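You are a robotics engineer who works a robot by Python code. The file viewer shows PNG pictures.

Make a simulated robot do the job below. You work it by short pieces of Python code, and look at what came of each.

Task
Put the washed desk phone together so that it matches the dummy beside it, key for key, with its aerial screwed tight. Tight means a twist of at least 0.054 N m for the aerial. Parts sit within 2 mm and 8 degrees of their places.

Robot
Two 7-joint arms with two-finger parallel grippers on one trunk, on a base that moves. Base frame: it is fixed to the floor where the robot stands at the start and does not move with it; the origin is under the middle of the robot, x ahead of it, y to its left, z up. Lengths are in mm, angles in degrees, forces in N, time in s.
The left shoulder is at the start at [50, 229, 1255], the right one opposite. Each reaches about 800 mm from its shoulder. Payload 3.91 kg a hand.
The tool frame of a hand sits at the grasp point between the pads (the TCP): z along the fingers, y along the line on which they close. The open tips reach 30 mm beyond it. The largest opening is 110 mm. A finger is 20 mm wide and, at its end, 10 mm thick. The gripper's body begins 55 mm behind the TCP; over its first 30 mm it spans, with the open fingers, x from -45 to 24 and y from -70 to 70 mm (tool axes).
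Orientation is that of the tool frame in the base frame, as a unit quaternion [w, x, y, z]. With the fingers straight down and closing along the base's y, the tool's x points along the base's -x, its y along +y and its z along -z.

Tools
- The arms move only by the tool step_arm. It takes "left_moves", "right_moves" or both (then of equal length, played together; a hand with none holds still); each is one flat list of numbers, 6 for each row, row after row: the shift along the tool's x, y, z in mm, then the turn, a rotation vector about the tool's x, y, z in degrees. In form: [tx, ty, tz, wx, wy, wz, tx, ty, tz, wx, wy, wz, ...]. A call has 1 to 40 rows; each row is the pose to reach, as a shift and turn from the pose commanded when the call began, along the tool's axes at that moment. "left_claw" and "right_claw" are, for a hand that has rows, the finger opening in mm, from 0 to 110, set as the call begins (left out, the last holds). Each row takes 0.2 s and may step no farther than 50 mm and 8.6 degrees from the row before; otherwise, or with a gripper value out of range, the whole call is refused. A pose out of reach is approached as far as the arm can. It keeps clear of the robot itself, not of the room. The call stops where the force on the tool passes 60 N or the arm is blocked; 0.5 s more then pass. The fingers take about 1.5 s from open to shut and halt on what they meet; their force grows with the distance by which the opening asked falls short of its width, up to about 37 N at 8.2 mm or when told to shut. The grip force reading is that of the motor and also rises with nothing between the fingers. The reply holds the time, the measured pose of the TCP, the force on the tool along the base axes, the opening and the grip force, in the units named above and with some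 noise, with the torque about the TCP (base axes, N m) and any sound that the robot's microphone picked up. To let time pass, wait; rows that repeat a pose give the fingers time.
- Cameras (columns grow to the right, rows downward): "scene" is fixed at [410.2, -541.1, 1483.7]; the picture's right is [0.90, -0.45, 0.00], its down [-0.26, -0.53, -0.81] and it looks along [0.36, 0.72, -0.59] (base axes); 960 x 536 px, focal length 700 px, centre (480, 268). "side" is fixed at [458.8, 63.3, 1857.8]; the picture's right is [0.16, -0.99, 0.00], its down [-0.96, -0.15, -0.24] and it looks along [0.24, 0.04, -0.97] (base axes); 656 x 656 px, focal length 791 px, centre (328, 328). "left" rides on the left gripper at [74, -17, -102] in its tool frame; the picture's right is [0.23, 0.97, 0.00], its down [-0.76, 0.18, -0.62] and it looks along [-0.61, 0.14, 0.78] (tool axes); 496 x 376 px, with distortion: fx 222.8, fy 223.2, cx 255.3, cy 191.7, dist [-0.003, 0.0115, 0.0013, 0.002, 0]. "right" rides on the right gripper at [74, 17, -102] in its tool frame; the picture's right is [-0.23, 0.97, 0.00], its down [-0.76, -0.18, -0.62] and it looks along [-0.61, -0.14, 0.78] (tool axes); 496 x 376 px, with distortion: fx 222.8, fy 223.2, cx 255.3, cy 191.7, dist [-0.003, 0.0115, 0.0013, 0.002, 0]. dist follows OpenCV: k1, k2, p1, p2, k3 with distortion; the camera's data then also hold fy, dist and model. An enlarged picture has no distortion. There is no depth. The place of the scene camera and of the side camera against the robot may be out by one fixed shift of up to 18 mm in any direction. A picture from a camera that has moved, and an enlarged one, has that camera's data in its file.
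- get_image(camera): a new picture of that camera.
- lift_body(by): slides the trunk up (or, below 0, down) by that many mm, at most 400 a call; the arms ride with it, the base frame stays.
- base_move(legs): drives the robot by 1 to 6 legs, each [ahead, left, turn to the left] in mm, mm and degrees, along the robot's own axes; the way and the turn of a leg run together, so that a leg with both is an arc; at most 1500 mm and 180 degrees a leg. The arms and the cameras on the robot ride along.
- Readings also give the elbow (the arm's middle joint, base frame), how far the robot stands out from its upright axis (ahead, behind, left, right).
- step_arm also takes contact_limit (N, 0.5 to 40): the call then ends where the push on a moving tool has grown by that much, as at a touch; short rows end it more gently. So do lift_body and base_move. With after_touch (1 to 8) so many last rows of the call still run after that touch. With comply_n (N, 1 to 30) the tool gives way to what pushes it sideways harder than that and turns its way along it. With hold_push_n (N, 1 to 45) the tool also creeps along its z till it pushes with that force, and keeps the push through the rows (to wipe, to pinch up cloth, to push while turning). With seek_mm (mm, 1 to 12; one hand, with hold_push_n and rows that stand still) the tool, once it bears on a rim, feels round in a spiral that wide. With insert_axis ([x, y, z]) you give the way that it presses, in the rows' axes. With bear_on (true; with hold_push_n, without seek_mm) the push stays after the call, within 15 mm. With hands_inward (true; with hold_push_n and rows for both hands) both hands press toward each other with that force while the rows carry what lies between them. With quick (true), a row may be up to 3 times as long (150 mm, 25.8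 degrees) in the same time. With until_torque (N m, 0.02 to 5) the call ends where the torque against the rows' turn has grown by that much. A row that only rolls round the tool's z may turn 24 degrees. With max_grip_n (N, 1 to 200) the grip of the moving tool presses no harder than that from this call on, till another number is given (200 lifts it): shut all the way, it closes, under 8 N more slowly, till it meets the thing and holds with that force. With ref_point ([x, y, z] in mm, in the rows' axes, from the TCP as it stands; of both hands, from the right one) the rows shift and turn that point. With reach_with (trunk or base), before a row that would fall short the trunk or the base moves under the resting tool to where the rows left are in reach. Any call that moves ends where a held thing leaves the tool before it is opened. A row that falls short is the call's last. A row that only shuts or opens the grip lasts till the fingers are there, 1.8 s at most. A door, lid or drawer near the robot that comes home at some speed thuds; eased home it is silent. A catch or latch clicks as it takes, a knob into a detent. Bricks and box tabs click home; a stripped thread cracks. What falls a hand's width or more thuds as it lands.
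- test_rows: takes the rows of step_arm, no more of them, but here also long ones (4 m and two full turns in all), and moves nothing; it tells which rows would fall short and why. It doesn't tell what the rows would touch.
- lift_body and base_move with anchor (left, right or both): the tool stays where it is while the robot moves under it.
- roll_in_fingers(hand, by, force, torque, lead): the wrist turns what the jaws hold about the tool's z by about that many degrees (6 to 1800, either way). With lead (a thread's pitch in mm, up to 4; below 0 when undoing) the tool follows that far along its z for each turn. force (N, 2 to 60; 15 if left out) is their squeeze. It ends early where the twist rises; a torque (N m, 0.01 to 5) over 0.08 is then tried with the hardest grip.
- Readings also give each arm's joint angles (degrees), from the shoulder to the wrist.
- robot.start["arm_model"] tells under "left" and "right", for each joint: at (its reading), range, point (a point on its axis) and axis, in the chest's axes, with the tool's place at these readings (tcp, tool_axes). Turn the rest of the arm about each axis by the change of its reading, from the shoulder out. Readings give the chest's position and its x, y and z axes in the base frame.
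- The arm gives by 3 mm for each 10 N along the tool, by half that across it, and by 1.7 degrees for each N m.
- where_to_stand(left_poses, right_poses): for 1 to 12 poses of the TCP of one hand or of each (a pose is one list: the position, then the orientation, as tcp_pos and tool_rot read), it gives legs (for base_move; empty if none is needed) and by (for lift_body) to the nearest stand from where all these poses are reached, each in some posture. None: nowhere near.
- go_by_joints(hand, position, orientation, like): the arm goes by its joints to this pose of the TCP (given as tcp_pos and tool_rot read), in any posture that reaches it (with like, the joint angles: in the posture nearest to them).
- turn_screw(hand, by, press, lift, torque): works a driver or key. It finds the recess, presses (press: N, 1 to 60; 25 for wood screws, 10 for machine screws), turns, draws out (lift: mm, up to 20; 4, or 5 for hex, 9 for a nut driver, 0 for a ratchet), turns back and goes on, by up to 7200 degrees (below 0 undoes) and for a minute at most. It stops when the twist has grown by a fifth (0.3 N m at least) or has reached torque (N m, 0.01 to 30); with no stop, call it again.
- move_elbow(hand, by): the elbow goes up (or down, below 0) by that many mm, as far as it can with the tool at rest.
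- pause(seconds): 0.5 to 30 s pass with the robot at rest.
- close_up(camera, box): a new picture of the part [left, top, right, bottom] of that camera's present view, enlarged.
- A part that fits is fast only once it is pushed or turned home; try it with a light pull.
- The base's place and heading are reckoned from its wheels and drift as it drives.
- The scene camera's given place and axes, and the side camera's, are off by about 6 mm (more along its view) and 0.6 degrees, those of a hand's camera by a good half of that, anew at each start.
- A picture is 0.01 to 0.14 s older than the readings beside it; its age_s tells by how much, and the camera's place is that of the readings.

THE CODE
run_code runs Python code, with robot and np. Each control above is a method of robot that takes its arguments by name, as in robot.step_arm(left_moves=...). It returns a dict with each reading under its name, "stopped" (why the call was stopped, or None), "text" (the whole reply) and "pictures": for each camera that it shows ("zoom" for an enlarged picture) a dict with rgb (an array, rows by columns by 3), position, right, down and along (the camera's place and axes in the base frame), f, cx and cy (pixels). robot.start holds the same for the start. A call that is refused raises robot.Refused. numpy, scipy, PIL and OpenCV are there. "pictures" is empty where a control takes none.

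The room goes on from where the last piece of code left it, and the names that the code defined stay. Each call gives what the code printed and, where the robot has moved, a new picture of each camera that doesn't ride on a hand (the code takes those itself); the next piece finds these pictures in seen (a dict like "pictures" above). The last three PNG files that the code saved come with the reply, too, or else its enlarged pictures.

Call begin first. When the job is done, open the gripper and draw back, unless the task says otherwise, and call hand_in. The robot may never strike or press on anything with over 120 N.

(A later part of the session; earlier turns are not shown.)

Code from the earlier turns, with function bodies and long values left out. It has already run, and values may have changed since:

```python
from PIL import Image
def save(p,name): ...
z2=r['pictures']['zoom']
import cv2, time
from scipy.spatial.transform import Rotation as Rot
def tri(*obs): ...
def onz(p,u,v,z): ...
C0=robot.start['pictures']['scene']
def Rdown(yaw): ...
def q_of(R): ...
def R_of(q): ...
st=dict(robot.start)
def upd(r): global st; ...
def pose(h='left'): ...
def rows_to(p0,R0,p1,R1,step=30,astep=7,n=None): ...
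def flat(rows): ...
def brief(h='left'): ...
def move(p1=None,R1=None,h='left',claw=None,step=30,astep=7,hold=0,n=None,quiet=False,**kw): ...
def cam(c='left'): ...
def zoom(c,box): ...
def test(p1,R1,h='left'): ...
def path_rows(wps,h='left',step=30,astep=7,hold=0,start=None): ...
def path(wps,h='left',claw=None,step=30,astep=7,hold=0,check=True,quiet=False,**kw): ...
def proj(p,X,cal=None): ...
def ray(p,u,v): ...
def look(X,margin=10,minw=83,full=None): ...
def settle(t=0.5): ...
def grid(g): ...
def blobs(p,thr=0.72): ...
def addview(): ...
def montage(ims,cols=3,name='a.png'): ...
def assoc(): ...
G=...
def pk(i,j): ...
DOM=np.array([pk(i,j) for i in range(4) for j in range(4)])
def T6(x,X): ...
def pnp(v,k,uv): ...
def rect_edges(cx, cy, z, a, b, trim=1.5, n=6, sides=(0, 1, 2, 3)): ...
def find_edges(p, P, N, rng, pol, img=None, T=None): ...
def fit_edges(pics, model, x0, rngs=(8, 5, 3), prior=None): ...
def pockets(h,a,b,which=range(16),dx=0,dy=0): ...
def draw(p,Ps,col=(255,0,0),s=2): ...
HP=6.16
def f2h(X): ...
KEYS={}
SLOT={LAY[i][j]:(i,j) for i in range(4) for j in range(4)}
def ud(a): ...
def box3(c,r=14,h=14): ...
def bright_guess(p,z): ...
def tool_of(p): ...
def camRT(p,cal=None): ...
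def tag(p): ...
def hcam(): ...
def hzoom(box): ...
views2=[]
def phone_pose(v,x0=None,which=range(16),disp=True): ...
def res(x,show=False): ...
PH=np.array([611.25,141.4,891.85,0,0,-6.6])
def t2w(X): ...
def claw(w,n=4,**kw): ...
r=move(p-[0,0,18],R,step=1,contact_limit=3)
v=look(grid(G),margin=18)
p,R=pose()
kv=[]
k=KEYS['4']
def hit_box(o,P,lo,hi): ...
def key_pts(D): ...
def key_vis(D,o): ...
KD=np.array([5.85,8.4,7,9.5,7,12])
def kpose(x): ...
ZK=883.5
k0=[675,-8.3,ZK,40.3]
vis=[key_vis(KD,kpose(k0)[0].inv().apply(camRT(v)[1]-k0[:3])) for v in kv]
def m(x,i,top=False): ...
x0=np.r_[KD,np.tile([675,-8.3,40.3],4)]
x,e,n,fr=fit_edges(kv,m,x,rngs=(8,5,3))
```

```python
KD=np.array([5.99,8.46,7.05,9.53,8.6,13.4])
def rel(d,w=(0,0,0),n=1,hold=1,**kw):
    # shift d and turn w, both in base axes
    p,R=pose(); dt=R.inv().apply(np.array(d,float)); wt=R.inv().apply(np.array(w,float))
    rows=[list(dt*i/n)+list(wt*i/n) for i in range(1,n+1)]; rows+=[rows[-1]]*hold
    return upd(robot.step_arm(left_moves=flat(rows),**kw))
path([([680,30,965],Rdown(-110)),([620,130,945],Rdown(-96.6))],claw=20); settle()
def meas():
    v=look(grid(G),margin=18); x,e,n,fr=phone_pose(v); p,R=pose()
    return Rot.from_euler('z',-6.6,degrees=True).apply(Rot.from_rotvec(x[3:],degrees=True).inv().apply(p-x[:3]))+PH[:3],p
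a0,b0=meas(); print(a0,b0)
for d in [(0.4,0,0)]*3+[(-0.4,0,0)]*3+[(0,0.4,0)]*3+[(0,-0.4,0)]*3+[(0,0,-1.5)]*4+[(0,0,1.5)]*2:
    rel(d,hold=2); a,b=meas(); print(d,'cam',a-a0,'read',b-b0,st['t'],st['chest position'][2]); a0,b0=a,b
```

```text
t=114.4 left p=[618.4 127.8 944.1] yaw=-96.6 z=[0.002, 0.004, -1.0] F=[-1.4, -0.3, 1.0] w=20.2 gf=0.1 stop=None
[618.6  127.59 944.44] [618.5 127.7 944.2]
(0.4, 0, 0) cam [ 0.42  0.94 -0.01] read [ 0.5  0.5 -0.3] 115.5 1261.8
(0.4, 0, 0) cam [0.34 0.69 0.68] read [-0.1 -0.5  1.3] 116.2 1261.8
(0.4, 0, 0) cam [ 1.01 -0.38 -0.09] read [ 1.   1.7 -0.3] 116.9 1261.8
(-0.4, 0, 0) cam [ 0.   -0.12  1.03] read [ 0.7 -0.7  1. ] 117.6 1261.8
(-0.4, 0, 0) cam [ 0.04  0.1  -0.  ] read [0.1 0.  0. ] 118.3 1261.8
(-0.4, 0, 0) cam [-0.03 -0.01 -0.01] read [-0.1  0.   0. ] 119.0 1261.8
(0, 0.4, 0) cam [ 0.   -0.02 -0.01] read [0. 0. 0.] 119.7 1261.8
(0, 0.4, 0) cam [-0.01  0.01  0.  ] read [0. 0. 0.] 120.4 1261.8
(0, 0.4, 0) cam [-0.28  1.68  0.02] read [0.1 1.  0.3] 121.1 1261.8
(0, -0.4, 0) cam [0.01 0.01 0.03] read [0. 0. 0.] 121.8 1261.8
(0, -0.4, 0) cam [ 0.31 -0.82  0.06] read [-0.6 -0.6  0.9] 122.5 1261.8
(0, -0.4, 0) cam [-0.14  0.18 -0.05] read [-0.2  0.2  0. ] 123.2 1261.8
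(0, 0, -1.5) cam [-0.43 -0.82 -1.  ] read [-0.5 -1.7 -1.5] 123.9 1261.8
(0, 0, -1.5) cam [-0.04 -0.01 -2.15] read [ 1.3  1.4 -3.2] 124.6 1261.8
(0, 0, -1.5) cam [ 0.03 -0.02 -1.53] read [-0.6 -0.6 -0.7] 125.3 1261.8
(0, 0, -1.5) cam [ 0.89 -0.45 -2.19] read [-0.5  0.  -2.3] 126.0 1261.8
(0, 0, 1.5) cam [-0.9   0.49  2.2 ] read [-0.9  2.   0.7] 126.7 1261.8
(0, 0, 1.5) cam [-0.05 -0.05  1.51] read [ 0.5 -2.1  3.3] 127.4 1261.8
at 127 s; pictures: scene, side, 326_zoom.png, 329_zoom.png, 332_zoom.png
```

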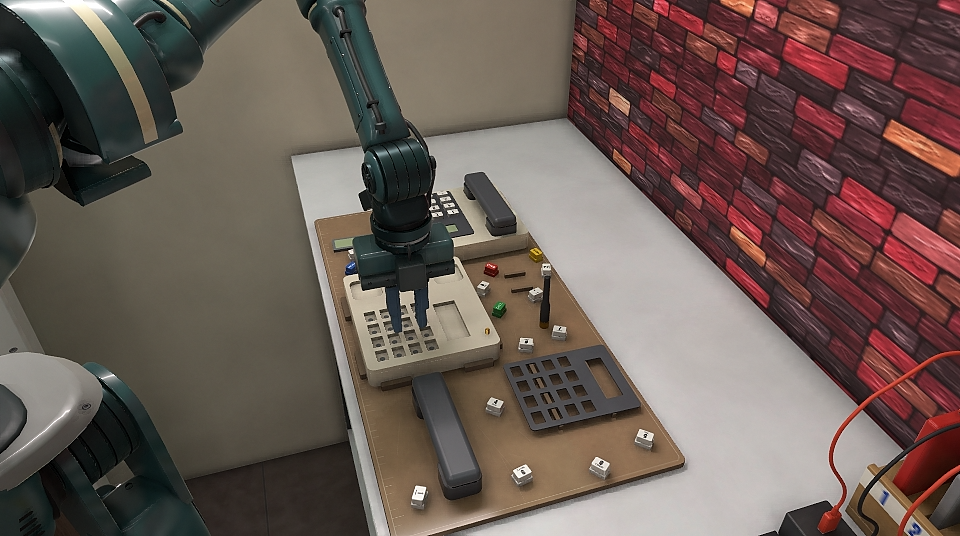

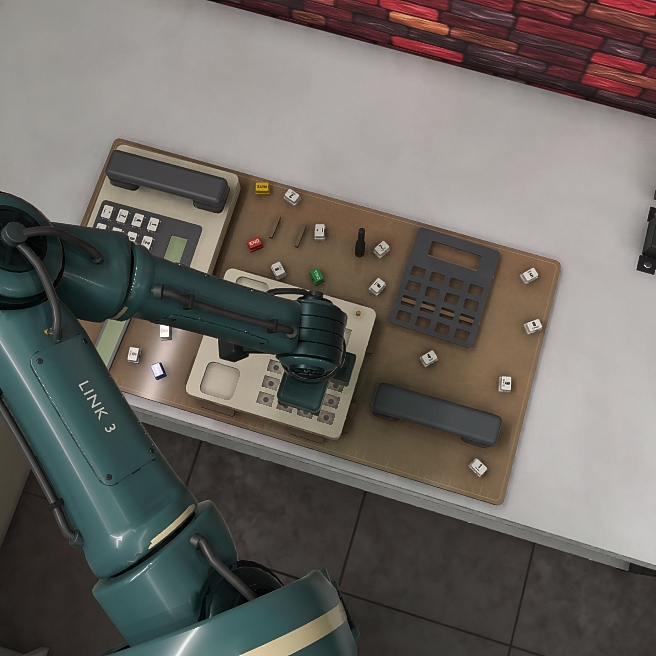

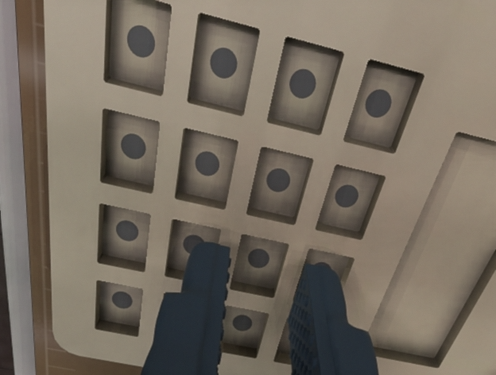

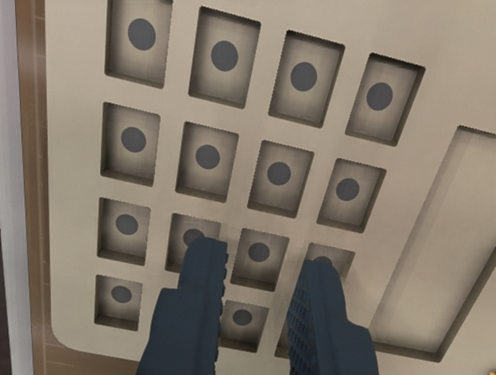

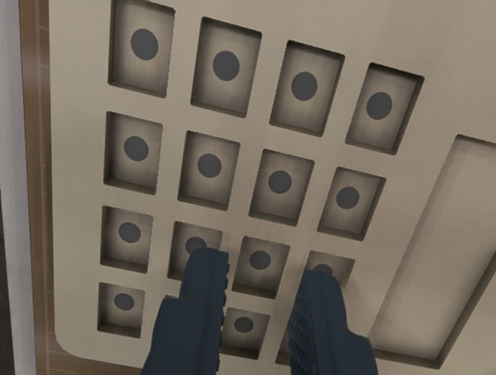

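```python
def relpath(ds,w=(0,0,0),hold=1,**kw):
    p,R=pose(); wt=R.inv().apply(np.array(w,float))
    rows=[list(R.inv().apply(np.array(d,float)))+list(wt) for d in ds]; rows+=[rows[-1]]*hold
    return upd(robot.step_arm(left_moves=flat(rows),**kw))
def hop(d,w=(0,0,0),up=12,**kw):
    d=np.array(d,float)
    return relpath([d+[0,0,up*.6],d+[0,0,up],d+[0,0,up],d+[0,0,up*.55],d+[0,0,up*.25],d+[0,0,up*.08],d],w,hold=2,**kw)
a0,b0=meas()
for d in [(0,0,0),(0,0,0),(0.4,0,0),(0.4,0,0),(-0.4,0,0),(-0.4,0,0),(0,0.4,0),(0,0.4,0),(0,-0.4,0),(0,-0.4,0)]:
    hop(d); a,b=meas(); print(d,'cam',a-a0,'read',b-b0,st['left_joint angles'],st['chest position'][2]); a0,b0=a,b
for d in [(0,0,-1)]*5:
    rel(d,hold=2); a,b=meas(); print(d,'cam',a-a0,'read',b-b0,st['left_joint angles'],st['chest position'][2]); a0,b0=a,b
print(brief())
```

```text
(0, 0, 0) cam [-0.14 -0.28 -0.08] read [-0.2 -0.3  0. ] [40.8, 111.5, -84.2, 131.2, 73.8, -49.0, -10.7] 1261.8
(0, 0, 0) cam [ 0.13  0.43 -0.02] read [ 0.2  0.5 -0.1] [40.4, 111.6, -84.0, 131.1, 73.9, -48.8, -10.7] 1261.8
(0.4, 0, 0) cam [ 1.03 -0.24  0.24] read [ 1.4 -0.4  1. ] [40.1, 111.6, -83.6, 131.0, 74.1, -48.7, -10.9] 1261.8
(0.4, 0, 0) cam [-0.25 -0.18 -0.02] read [-0.2 -0.2  0. ] [41.2, 111.9, -84.1, 131.2, 74.4, -49.4, -11.2] 1259.2
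(-0.4, 0, 0) cam [-0.04 -0.07  0.26] read [0.  0.  0.2] [40.9, 111.9, -83.8, 131.3, 74.5, -49.3, -11.2] 1259.2
(-0.4, 0, 0) cam [-0.62 -0.38  0.01] read [ 0.1  1.  -1.1] [40.6, 111.9, -83.6, 131.4, 74.4, -49.2, -10.9] 1259.2
(0, 0.4, 0) cam [-0.35  1.43 -0.03] read [-2.   1.9  0. ] [40.2, 112.1, -83.5, 131.4, 74.4, -48.8, -11.0] 1259.2
(0, 0.4, 0) cam [ 1.26  0.1  -0.82] read [ 2.5 -1.6 -0.1] [39.8, 112.0, -83.3, 131.1, 74.5, -48.6, -11.2] 1259.2
(0, -0.4, 0) cam [-0.84 -0.03  0.2 ] read [-1.  -0.1 -1.2] [39.4, 112.1, -83.0, 131.3, 74.4, -48.5, -10.9] 1259.2
(0, -0.4, 0) cam [-0.52 -1.28  1.21] read [-1.7 -1.2  1.7] [42.1, 111.6, -85.0, 131.3, 73.8, -49.5, -10.9] 1262.4
(0, 0, -1) cam [-0.02  0.03 -1.09] read [ 1.3  0.6 -1.3] [42.0, 111.4, -85.2, 131.2, 73.7, -49.4, -10.7] 1262.4
(0, 0, -1) cam [-0.5   0.9  -1.49] read [-1.1  0.8 -0.9] [41.8, 111.3, -85.4, 131.1, 73.3, -49.1, -10.6] 1262.4
(0, 0, -1) cam [ 0.95 -0.54 -1.15] read [ 2.3 -1.6 -1.5] [41.8, 111.1, -85.4, 130.8, 73.3, -49.1, -10.6] 1262.4
(0, 0, -1) cam [ 0.65  0.87 -1.07] read [-0.8  2.6 -1.4] [41.7, 111.0, -85.6, 130.6, 73.2, -48.8, -10.7] 1262.4
(0, 0, -1) cam [-0.52 -0.94 -1.06] read [-0.2 -1.3  0.1] [41.7, 110.7, -85.6, 130.6, 72.9, -48.8, -10.3] 1262.4
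t=150.1 left p=[619.8 129.  938.8] yaw=-96.6 z=[0.002, 0.007, -1.0] F=[0.8, -0.3, -0.1] w=20.2 gf=0.1 stop=None
at 150 s; pictures: scene, side, 374_zoom.png, 377_zoom.png, 380_zoom.png
```

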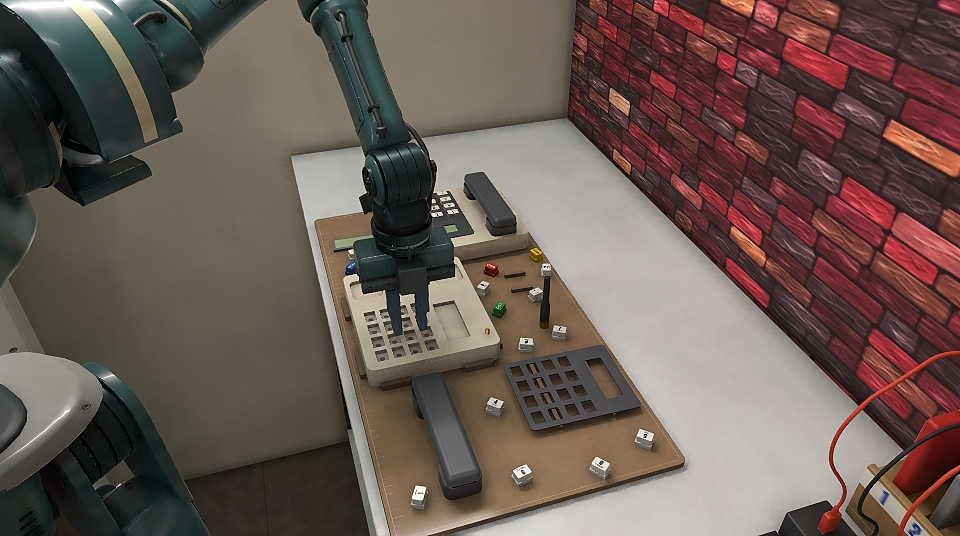

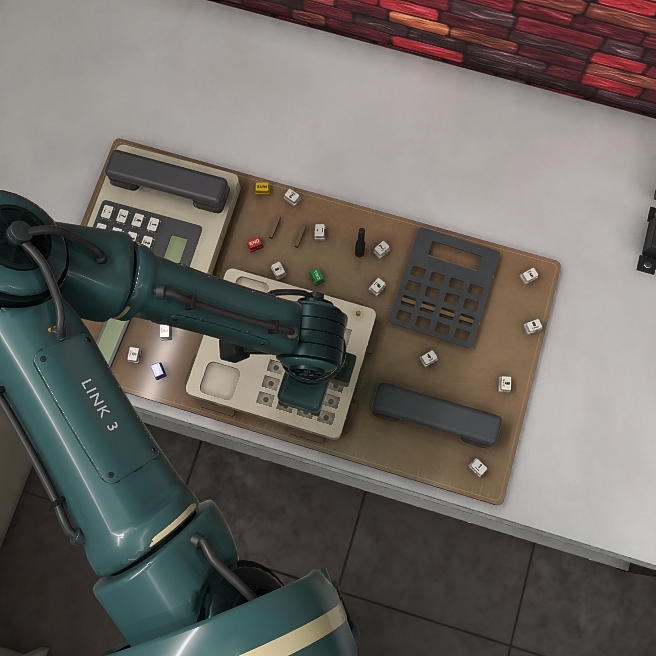

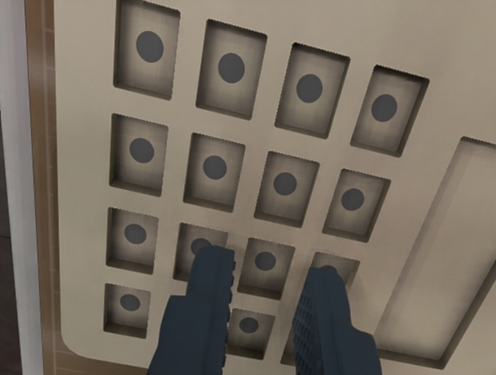

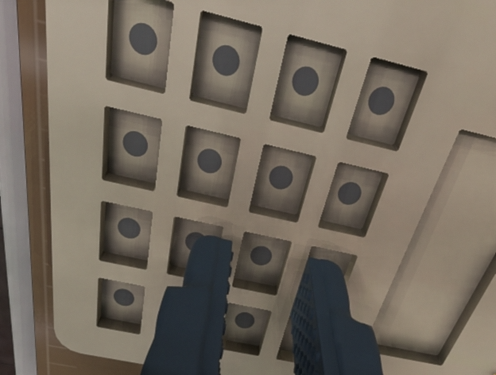

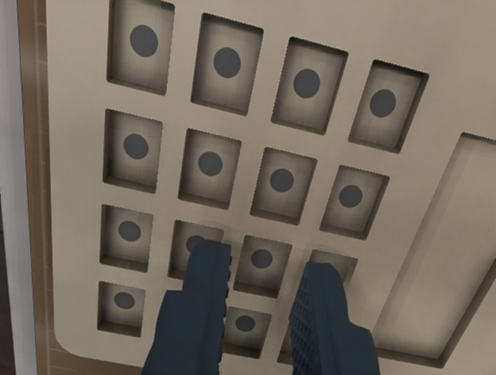

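```python
def f2p(X): return Rot.from_euler('z',7.9,degrees=True).apply(np.array(X)-[623.2,120.9,875.6])
for uv in [(380,117),(563,380),(260,517),(82,255),(230,90),(268,155),(200,187),(165,115),(140,358),(176,422),(110,458),(73,388)]: print(uv,f2p(onz(z2,*uv,881.5)))
path([([640,180,975],Rdown(-96.6))],claw=100); settle(); va=hzoom([40,0,456,315])
path([([660,160,990],Rdown(-6.6))]); settle(); vb=hzoom([100,0,460,273])
path([([680,200,990],Rdown(-96.6))]); settle(); vc=hzoom([40,0,456,315])
montage([cv2.resize(v['rgb'],None,fx=1.5,fy=1.5,interpolation=cv2.INTER_CUBIC) for v in (va,vb,vc)],2)
```

```text
(380, 117) [118.8   39.44   5.9 ]
(563, 380) [ 35.05 -63.93   5.9 ]
(260, 517) [-52.97  35.33   5.9 ]
(82, 255) [ 27.49 137.82   5.9 ]
(230, 90) [111.8  102.28   5.9 ]
(268, 155) [89.81 78.58  5.9 ]
(200, 187) [ 68.71 100.99   5.9 ]
(165, 115) [ 93.71 124.54   5.9 ]
(140, 358) [ -6.05 101.5    5.9 ]
(176, 422) [-26.55  79.33   5.9 ]
(110, 458) [-48.01  99.86   5.9 ]
(73, 388) [-25.53 123.28   5.9 ]
t=151.2 left p=[640.3 178.6 974.7] yaw=-96.3 z=[-0.002, -0.004, -1.0] F=[0.0, 0.1, -0.6] w=91.1 gf=1.1 stop=None
t=154.8 left p=[660.8 161.6 989.6] yaw=-6.5 z=[0.002, -0.0, -1.0] F=[-0.9, 0.0, -0.3] w=99.8 gf=0.1 stop=None
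t=158.3 left p=[679.1 200.  990.2] yaw=-96.6 z=[0.003, 0.003, -1.0] F=[0.9, 0.6, -0.1] w=99.8 gf=0.0 stop=None
at 159 s; pictures: scene, side, a.png
```

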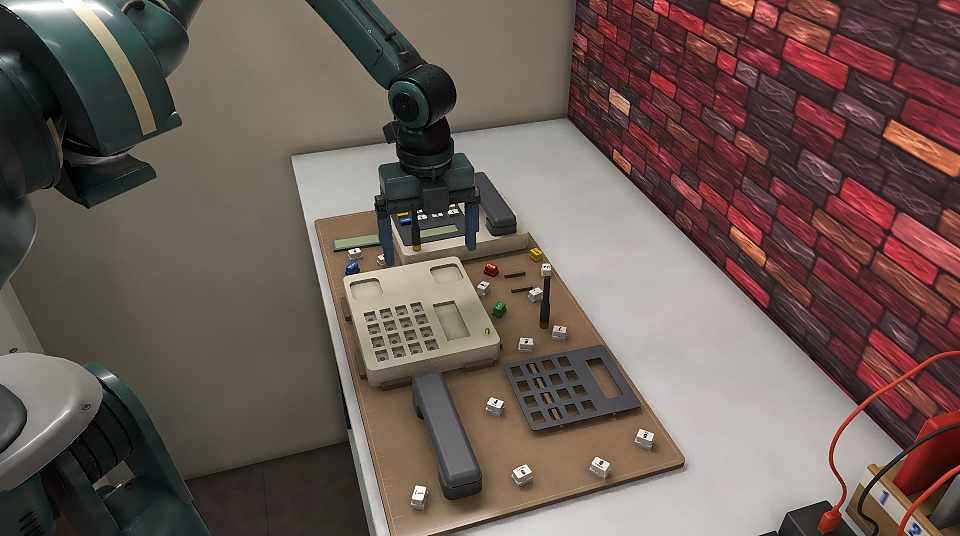

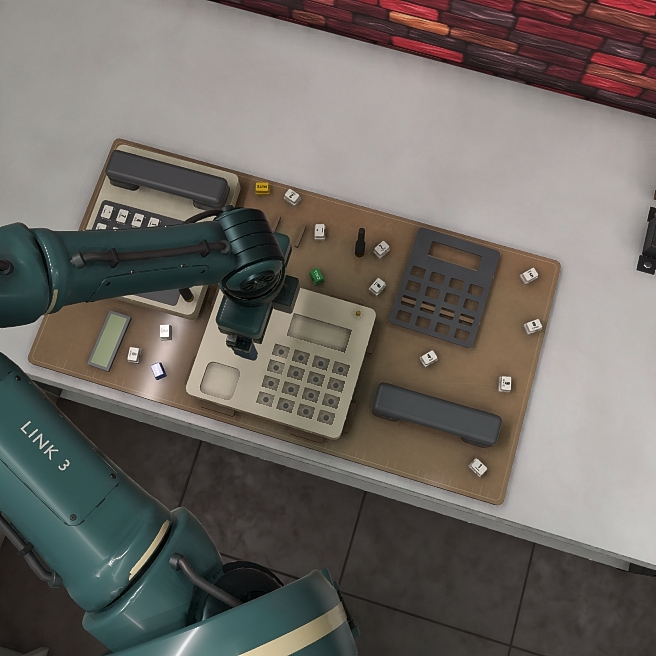

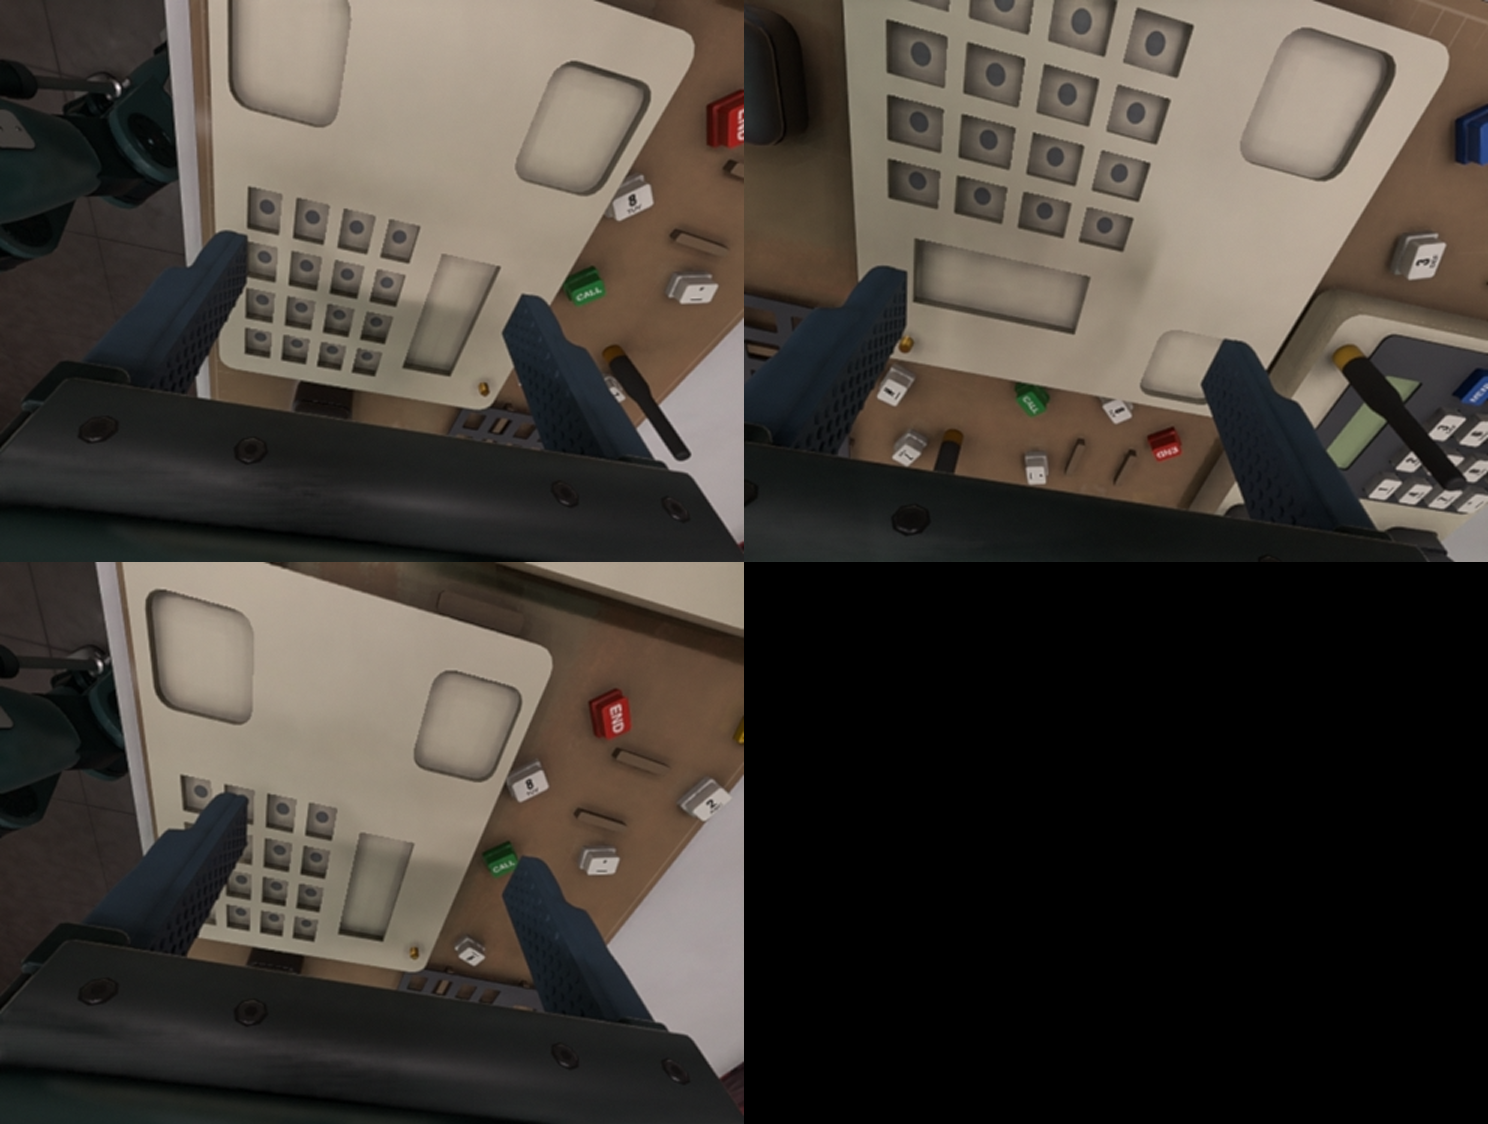

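```python
def hand_occ(v,Pw,mg=1.0):
    o=v['tR'].inv().apply(camRT(v)[1]-v['tp']); P=v['tR'].inv().apply(Pw-v['tp']); h=v['w']/2
    occ=hit_box(o,P,[-45,-85,-125],[27,85,-50])
    for sg in(-1,1):
        for (xx,y0,y1,z1) in [(9.5+mg,h-mg*0.4,h+10.5+mg,30+mg*0.3),(12+mg,h+1,h+18+mg,8),(15,h+1,h+25,-35)]:
            ys=sorted([sg*y0,sg*y1]); occ|=hit_box(o,P,[-xx,ys[0],-70],[xx,ys[1],z1])
    return occ
def extra(x):
    # outline Xmin,Xmax,Ymin,Ymax ; wells X1,X2,Y,a,b
    L=[rect_edges((x[0]+x[1])/2,(x[2]+x[3])/2,HP,(x[1]-x[0])/2,(x[3]-x[2])/2,trim=14,n=36)]
    L+=[rect_edges(x[4],x[6],HP,x[7],x[8],trim=12,n=7),rect_edges(x[5],x[6],HP,x[7],x[8],trim=12,n=7)]
    return np.vstack([l[0] for l in L]),np.vstack([l[1] for l in L]),np.r_[-np.ones(144),np.ones(56)]
vs=[va,vb,vc]+views2[::2]; xs=[phone_pose(v)[0] for v in vs]; print(np.array(xs))
E0=np.array([-53,118.8,-64,137.8,90.2,-27,101.3,21.5,22.5])
vis=[~hand_occ(v,T6(x,extra(E0)[0]),2) for v,x in zip(vs,xs)]
def m(x,i):
    P,N,pol=extra(x); s_=vis[i]; return T6(xs[i],P[s_]),Rot.from_rotvec(xs[i][3:],degrees=True).apply(N[s_]),pol[s_]
EX,e,n,fr=fit_edges(vs,m,E0,rngs=(6,4,2)); print(EX,e,n,fr)
montage([draw(v,m(EX,i)[0]) for i,v in enumerate(vs[:4])],2)
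```

```text
[[610.26 139.62 891.42  -0.09   0.38  -6.54]
 [611.73 140.64 891.04  -0.17   0.25  -6.62]
 [610.07 140.13 891.47   0.02   0.2   -6.68]
 [611.61 141.84 891.84  -0.04  -0.04  -6.68]
 [611.28 140.74 890.47  -0.05   0.14  -6.54]
 [610.4  140.96 893.72   0.03   0.21  -6.57]
 [610.93 141.39 891.33   0.04   0.13  -6.59]
 [611.79 140.95 892.32   0.04   0.11  -6.49]
 [610.24 141.55 891.42  -0.08   0.11  -6.53]
 [611.23 141.38 891.54   0.07  -0.03  -6.49]
 [611.   140.7  891.7   -0.     0.08  -6.51]]
[-53.72 119.03 -62.87 140.13  91.31 -26.33 101.33  21.06  22.07] 0.12084492389759596 631 1.0
at 159 s; pictures: a.png
```

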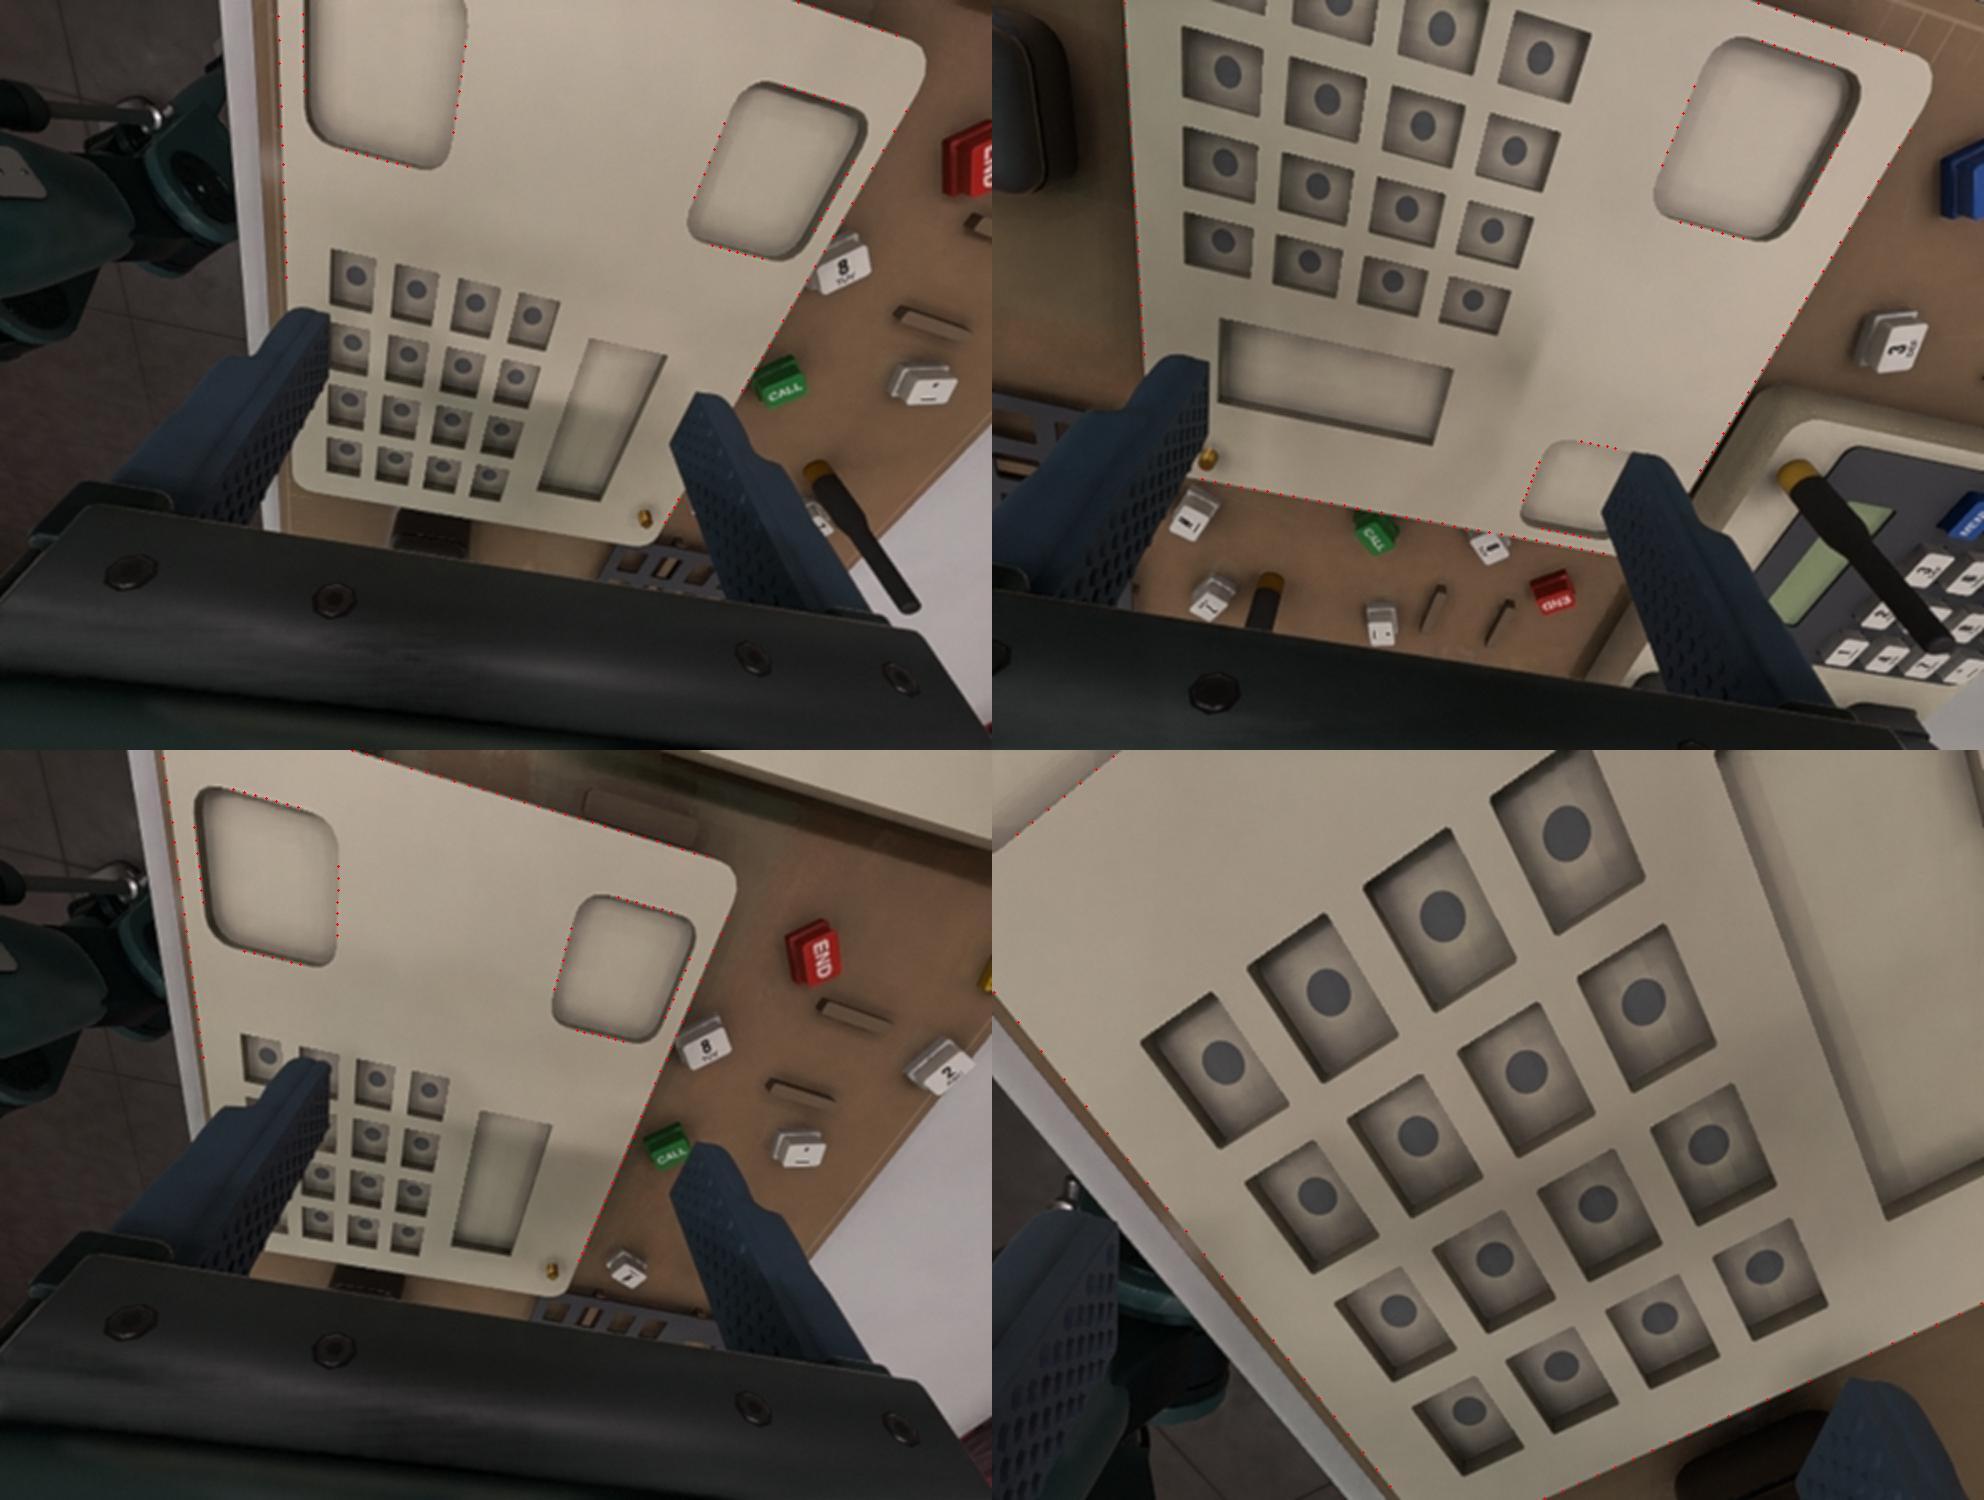

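```python
PH=np.array([611.1,141.0,891.7,0,0.12,-6.57])
PLACED=[]; DISP_IN=False
def RT(x): return Rot.from_rotvec([x[3],x[4],0],degrees=True)*Rot.from_euler('z',x[5],degrees=True),np.array(x[:3])
def coarse(v,P,N,pol,offs,sig=1.5):
    img=cv2.GaussianBlur(np.sqrt(v['rgb'].astype(np.float32))*12,(0,0),sig)
    gx=cv2.Sobel(img,cv2.CV_32F,1,0,ksize=3)/8; gy=cv2.Sobel(img,cv2.CV_32F,0,1,ksize=3)/8
    T=np.cross(N,[0,0,1.]); uv=proj(v,P); t=proj(v,P+0.3*T)-uv; t/=np.linalg.norm(t,axis=1)[:,None]; n=np.c_[-t[:,1],t[:,0]]
    n*=np.sign(((proj(v,P+0.3*N)-uv)*n).sum(1)+1e-9)[:,None]; H,W=img.shape[:2]; pol=np.broadcast_to(pol,(len(P),))
    sc=[]
    for Q in offs:
        q=np.round(proj(v,Q)).astype(int); ok=(q[:,0]>=0)&(q[:,0]<W)&(q[:,1]>=0)&(q[:,1]<H); q=np.clip(q,0,[W-1,H-1])
        g=gx[q[:,1],q[:,0]]*n[:,:1]+gy[q[:,1],q[:,0]]*n[:,1:]
        s_=np.where(pol==0,np.linalg.norm(g,axis=1)/1.73,g.mean(1)*pol)
        sc.append((np.tanh(np.maximum(s_,0)/3)*ok).mean())
    return int(np.argmax(sc)),max(sc)
def fit_key(v,x0,name,sr=4,sa=8,sig=(50,50,0.01,0.01,0.01,50),frame=None,ds=0.4,hide=None):
    Rf,tf=frame or (Rot.identity(),np.zeros(3))
    P,N,lv=key_pts(KD); pol=0 if name in('MENU','MUTE','END','CALL') else -1
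    def W(x,s_):
        R,t=RT(x); return Rf.apply(R.apply(P[s_])+t)+tf,(Rf*R).apply(N[s_])
    def visible(x):
        R,t=RT(x); o=R.inv().apply(Rf.inv().apply(camRT(v)[1]-tf)-t)
        s_=key_vis(KD,o)&~hand_occ(v,W(x,slice(None))[0],0.3)
        if hide is not None: s_&=~hide(P,lv)
        return s_
    x0=np.array(x0,float); x=x0.copy(); sc=None
    if sr:
        s_=visible(x); C=[x0+[a,b,0,0,0,c_] for a in np.arange(-sr,sr+.01,ds) for b in np.arange(-sr,sr+.01,ds) for c_ in np.arange(-sa,sa+.01,2.)]
        k,sc=coarse(v,*W(x,s_),pol,(W(c_,s_)[0] for c_ in C),sig=2); x=C[k]
    s_=visible(x)
    x,e,n,fr=fit_edges([v],lambda y,i:(*W(y,s_),pol),x,rngs=(5,3.5,2.5),prior=lambda y:0.3*(y-x0)/np.array(sig))
    return x,dict(e=round(e,2),n=n,fr=round(fr,2),sc=sc and round(float(sc),2)),W(x,s_)[0]
def phone_pts(v,x,held=None):
    P,N=pockets(HP,7.5,10.0); pol=np.ones(len(P)); own=np.repeat(np.arange(16),16)
    P2,N2=rect_edges(69,0,HP,15.55,38.8,n=12); P3,N3,p3=extra(EX)
    filled=[SLOT[k][0]*4+SLOT[k][1] for k in PLACED]
    keep=~np.isin(own,filled); P,N,pol=P[keep],N[keep],pol[keep]
    P=np.vstack([P,P2,P3]);N=np.vstack([N,N2,N3]);pol=np.r_[pol,np.ones(len(P2)),p3]
    R,t=RT(x); o=R.inv().apply(camRT(v)[1]-t); Pw=R.apply(P)+t
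    s_=~hand_occ(v,Pw,1.5)
    for k in filled: s_&=~hit_box(o,P,DOM[k]-[7.5,10,0],DOM[k]+[7.5,10,15.5])
    if held is not None:
        s_&=~hit_box(v['tR'].inv().apply(camRT(v)[1]-v['tp']),v['tR'].inv().apply(Pw-v['tp']),*held)
    uv=proj(v,Pw); H,W_=v['rgb'].shape[:2]; s_&=(uv[:,0]>4)&(uv[:,0]<W_-4)&(uv[:,1]>4)&(uv[:,1]<H-4)&((Pw-camRT(v)[1])@camRT(v)[0][:,2]>20)
    return P[s_],N[s_],pol[s_]
def fit_phone(v,held=None,pts=None):
    P,N,pol=(pts or phone_pts)(v,PH,held)
    def W(x): R,t=RT(x); return R.apply(P)+t,R.apply(N),pol
    C=[PH+[a,b,c_,0,0,0] for a in np.arange(-2.5,2.6,.5) for b in np.arange(-2.5,2.6,.5) for c_ in(-1.5,0,1.5)]
    P0,N0,_=W(PH); k,sc=coarse(v,P0,N0,pol,(P0+(c_-PH)[:3] for c_ in C))
    x,e,n,fr=fit_edges([v],lambda y,i:W(y),C[k],rngs=(4,2.5),prior=lambda y:0.15*(y-PH)/np.array([2,2,2,.15,.15,.2]))
    return x,dict(e=round(e,2),n=n,fr=round(fr,2)),W(x)[0]
def wrap(a): return (a+180)%360-180
CUR={'yaw':-96.6}
def travel(xy,yaw,z,zt=1000,via=(),claw=None):
    # up, across (turning through the joint's range), down
    p,R=pose(); xa=R.apply([-1,0,0]); y0=np.degrees(np.arctan2(xa[1],xa[0])); y0=CUR['yaw']+wrap(y0-CUR['yaw'])
    if p[2]<zt-3: path([([p[0],p[1],zt],Rdown(y0))],quiet=True,step=25); p,R=pose()
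    pts=[p[:2]]+[np.array(a,float) for a in via]+[np.array(xy[:2],float)]
    L=np.r_[0,np.cumsum([np.linalg.norm(b-a)+1e-3 for a,b in zip(pts,pts[1:])])]
    n=int(max(2,np.ceil(L[-1]/28),np.ceil(abs(yaw-y0)/7.5)))
    wps=[([np.interp(L[-1]*i/n,L,[a[0] for a in pts]),np.interp(L[-1]*i/n,L,[a[1] for a in pts]),zt],Rdown(y0+(yaw-y0)*i/n)) for i in range(1,n+1)]
    for i in range(0,n,20):
        path(wps[i:i+20],quiet=True,step=45,astep=8.4,claw=claw if i==0 else None); CUR['yaw']=y0+(yaw-y0)*min(n,i+20)/n
        assert not st['stopped'],st['stopped']
    if abs(z-zt)>1:
        path([([xy[0],xy[1],z],Rdown(yaw))],quiet=True,step=20,hold=1); assert not st['stopped'],st['stopped']
def k6(name): k=KEYS[name]; return np.array([k[0],k[1],ZK,0,0,k[3]])
for k in KEYS:
    # redo the first estimates at the measured height of the caps
    KEYS[k][:2]+=[0,1.5]
name='9'; travel(KEYS[name],KEYS[name][3]-90,ZK+30+22,claw=26); settle(); print(brief(),st['left_joint angles'])
v=look(box3(k6(name),r=15),margin=0,minw=55)
x,q,Pw=fit_key(v,k6(name),name,sr=6); print(k6(name),x,q)
x2,q,Pw=fit_key(v,x,name,sr=0,sig=(50,50,50,.01,.01,50)); print(x2,q)
Image.fromarray(draw(v,Pw)).save('a.png')
```

```text
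t=163.7 left p=[ 659.2 -112.4  933.3] yaw=-172.7 z=[0.002, -0.006, -1.0] F=[0.6, 0.6, -0.3] w=26.3 gf=0.0 stop=None [48.1, 65.3, -63.2, 101.6, 71.2, -81.3, -79.8]
[ 658.88 -110.83  883.5     0.      0.    -82.78] [ 657.79 -109.12  883.5    -0.     -0.    -85.39] {'e': 0.16, 'n': 64, 'fr': 0.77, 'sc': 0.81}
[ 657.71 -109.14  883.35    0.     -0.    -85.4 ] {'e': 0.18, 'n': 64, 'fr': 0.78, 'sc': None}
at 164 s; pictures: scene, side, a.png
```

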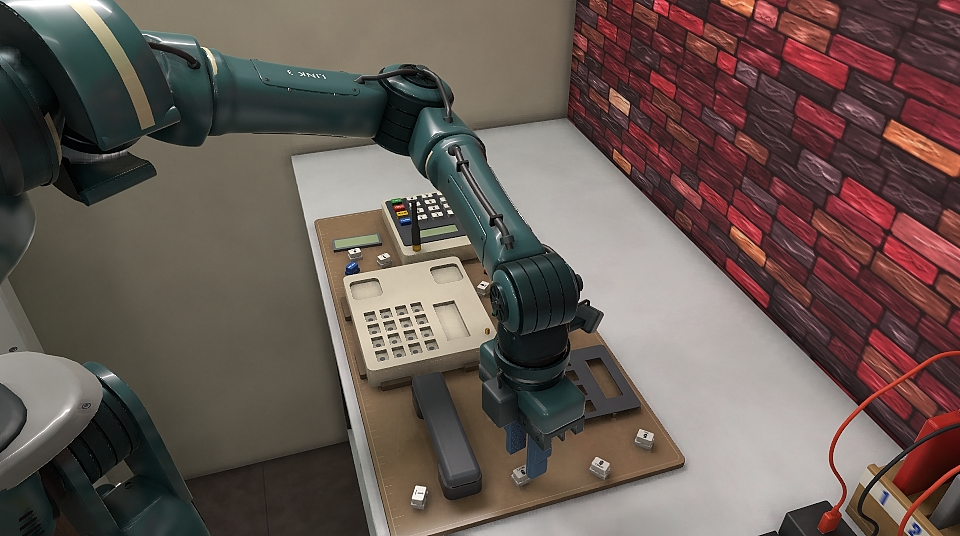

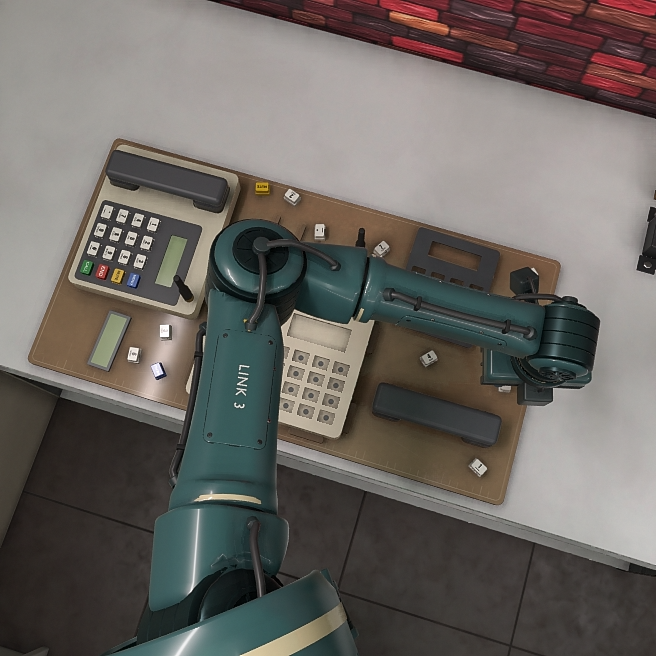

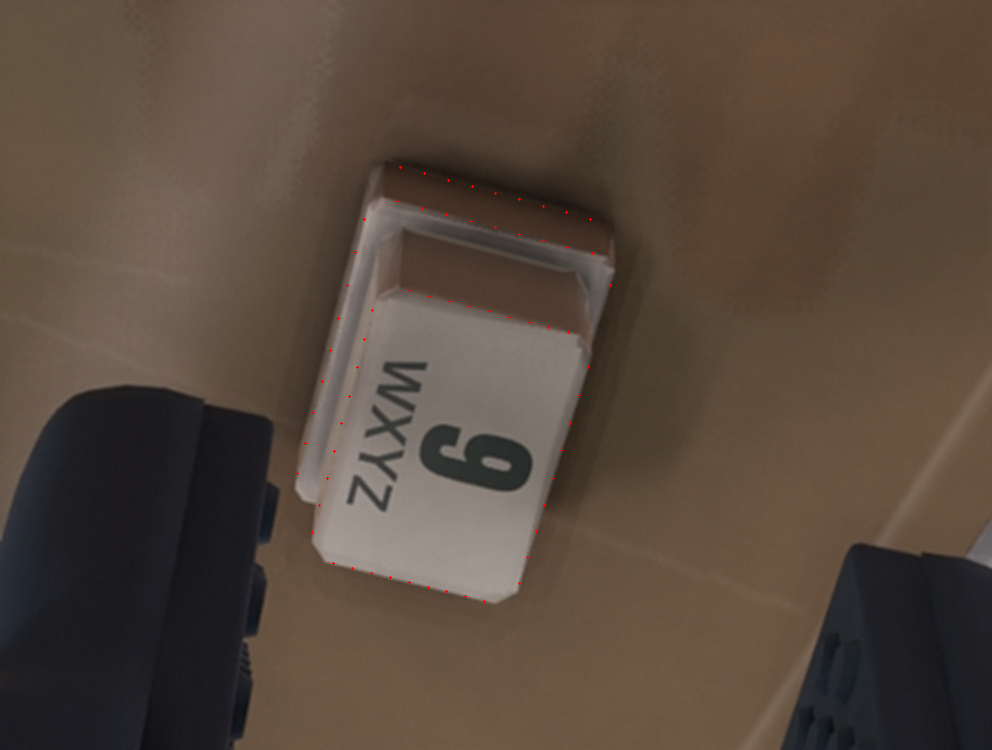

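```python
TIP=29.7
def key_in_tool(x,v):
    R,t=RT(x); return v['tR'].inv().apply(t-v['tp']), v['tR'].inv()*R
def level(v):  # level frame riding with the tool: X = -tool x, Y = tool y, Z = -tool z
    return v['tR']*Rdown(0).inv(), v['tp']
def approach(name,x,dyaw,depth=4.0,offx=0,opening=22):
    yaw=x[5]+dyaw
    tgt=lambda x,h:np.r_[x[:2],0]+ud(yaw)*offx+[0,0,x[2]+TIP-depth+h]
    move(tgt(x,9),Rdown(yaw),claw=opening,step=6,hold=3,quiet=True)
    for it in range(6):
        v=look(box3(x,r=14),margin=0,minw=55)
        x,q,Pw=fit_key(v,np.r_[x[:2],ZK,0,0,x[5]],name,sr=2.4,sa=2,sig=(50,50,0.7,.01,.01,50)); yaw=x[5]+dyaw
        p,R=pose(); err=tgt(x,0)-p; ew=(Rdown(yaw)*R.inv()).as_rotvec(degrees=True); et=R.inv().apply(err)
        print(' appr',x[[0,1,2,5]],q,'err(tool)',et,'rot',ew)
        assert q['fr']>0.45 and np.linalg.norm(err[:2])<4,'bad fit'
        if abs(et[0])<1.2 and abs(et[1])<0.8 and abs(et[2])<0.5 and abs(ew[2])<0.8: break
        r=rel(err,ew*(np.abs(ew)>0.25),n=max(1,int(abs(err[2])/3)),hold=2,contact_limit=4); assert not r['stopped'],r['stopped']
    return x,v,Pw
def grab(name,x,v,force=15):
    Rf,tf=level(v); R,t=RT(x); xin=np.r_[Rf.inv().apply(t-tf),(Rf.inv()*R).as_euler('ZYX',degrees=True)[::-1]]
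    claw(0,n=6,max_grip_n=force); print(' grip',brief())
    rel([0,0,25],n=5,hold=2)
    xin[1]=0; xin[5]=np.round(xin[5]/90)*90
    return xin
def in_hand(name,xin,sig=(3,1,1,0.5,1.0,1),sr=1.2):
    p,R=pose(); Rf=R*Rdown(0).inv()
    v=look(box3(Rf.apply(xin[:3])+p,r=13),margin=0,minw=55)
    x,q,Pw=fit_key(v,xin,name,sr=sr,sa=0,sig=sig,frame=level(v),ds=0.2)
    return x,q,v,Pw
x,v,Pw=approach(name,x,-90); im1=draw(v,Pw)
xin0=grab(name,x,v); xin,q,v,Pw=in_hand(name,xin0); print(xin0,xin,q,brief())
zz=zoom('scene',[*(proj(C0,pose()[0]-[0,0,46]+[13,-20,0])[0]-[50,28]),*(proj(C0,pose()[0]-[0,0,46]+[13,-20,0])[0]+[50,28])])
montage([im1,draw(v,Pw),zz['rgb']],2)
```

```text
appr [ 659.07 -107.22  884.62  -85.34] {'e': 0.49, 'n': 64, 'fr': 0.73, 'sc': 0.69} err(tool) [0.07 0.55 8.38] rot [-0.13  0.34  0.07]
 appr [ 658.12 -108.45  882.4   -84.5 ] {'e': 0.45, 'n': 67, 'fr': 0.73, 'sc': 0.65} err(tool) [-0.85  0.99  2.3 ] rot [ 0.13 -0.22  1.15]
 appr [ 658.68 -108.09  882.16  -84.38] {'e': 0.48, 'n': 68, 'fr': 0.75, 'sc': 0.65} err(tool) [-1.17 -0.52  0.24] rot [ 0.02 -0.34  0.12]
 grip t=169.0 left p=[ 659.9 -108.5  908.1] yaw=-174.5 z=[-0.006, -0.0, -1.0] F=[0.7, 0.2, 0.3] w=11.0 gf=12.8 stop=None
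[  1.02   0.   -25.94   0.35  -0.02  90.  ] [  0.82   0.   -26.29   0.62   0.86  88.95] {'e': 0.14, 'n': 35, 'fr': 0.94, 'sc': 0.27} t=170.5 left p=[ 659.3 -108.9  934.7] yaw=-174.6 z=[-0.006, -0.0, -1.0] F=[-0.2, -0.5, -0.6] w=11.0 gf=12.7 stop=None
at 171 s; pictures: scene, side, a.png
```

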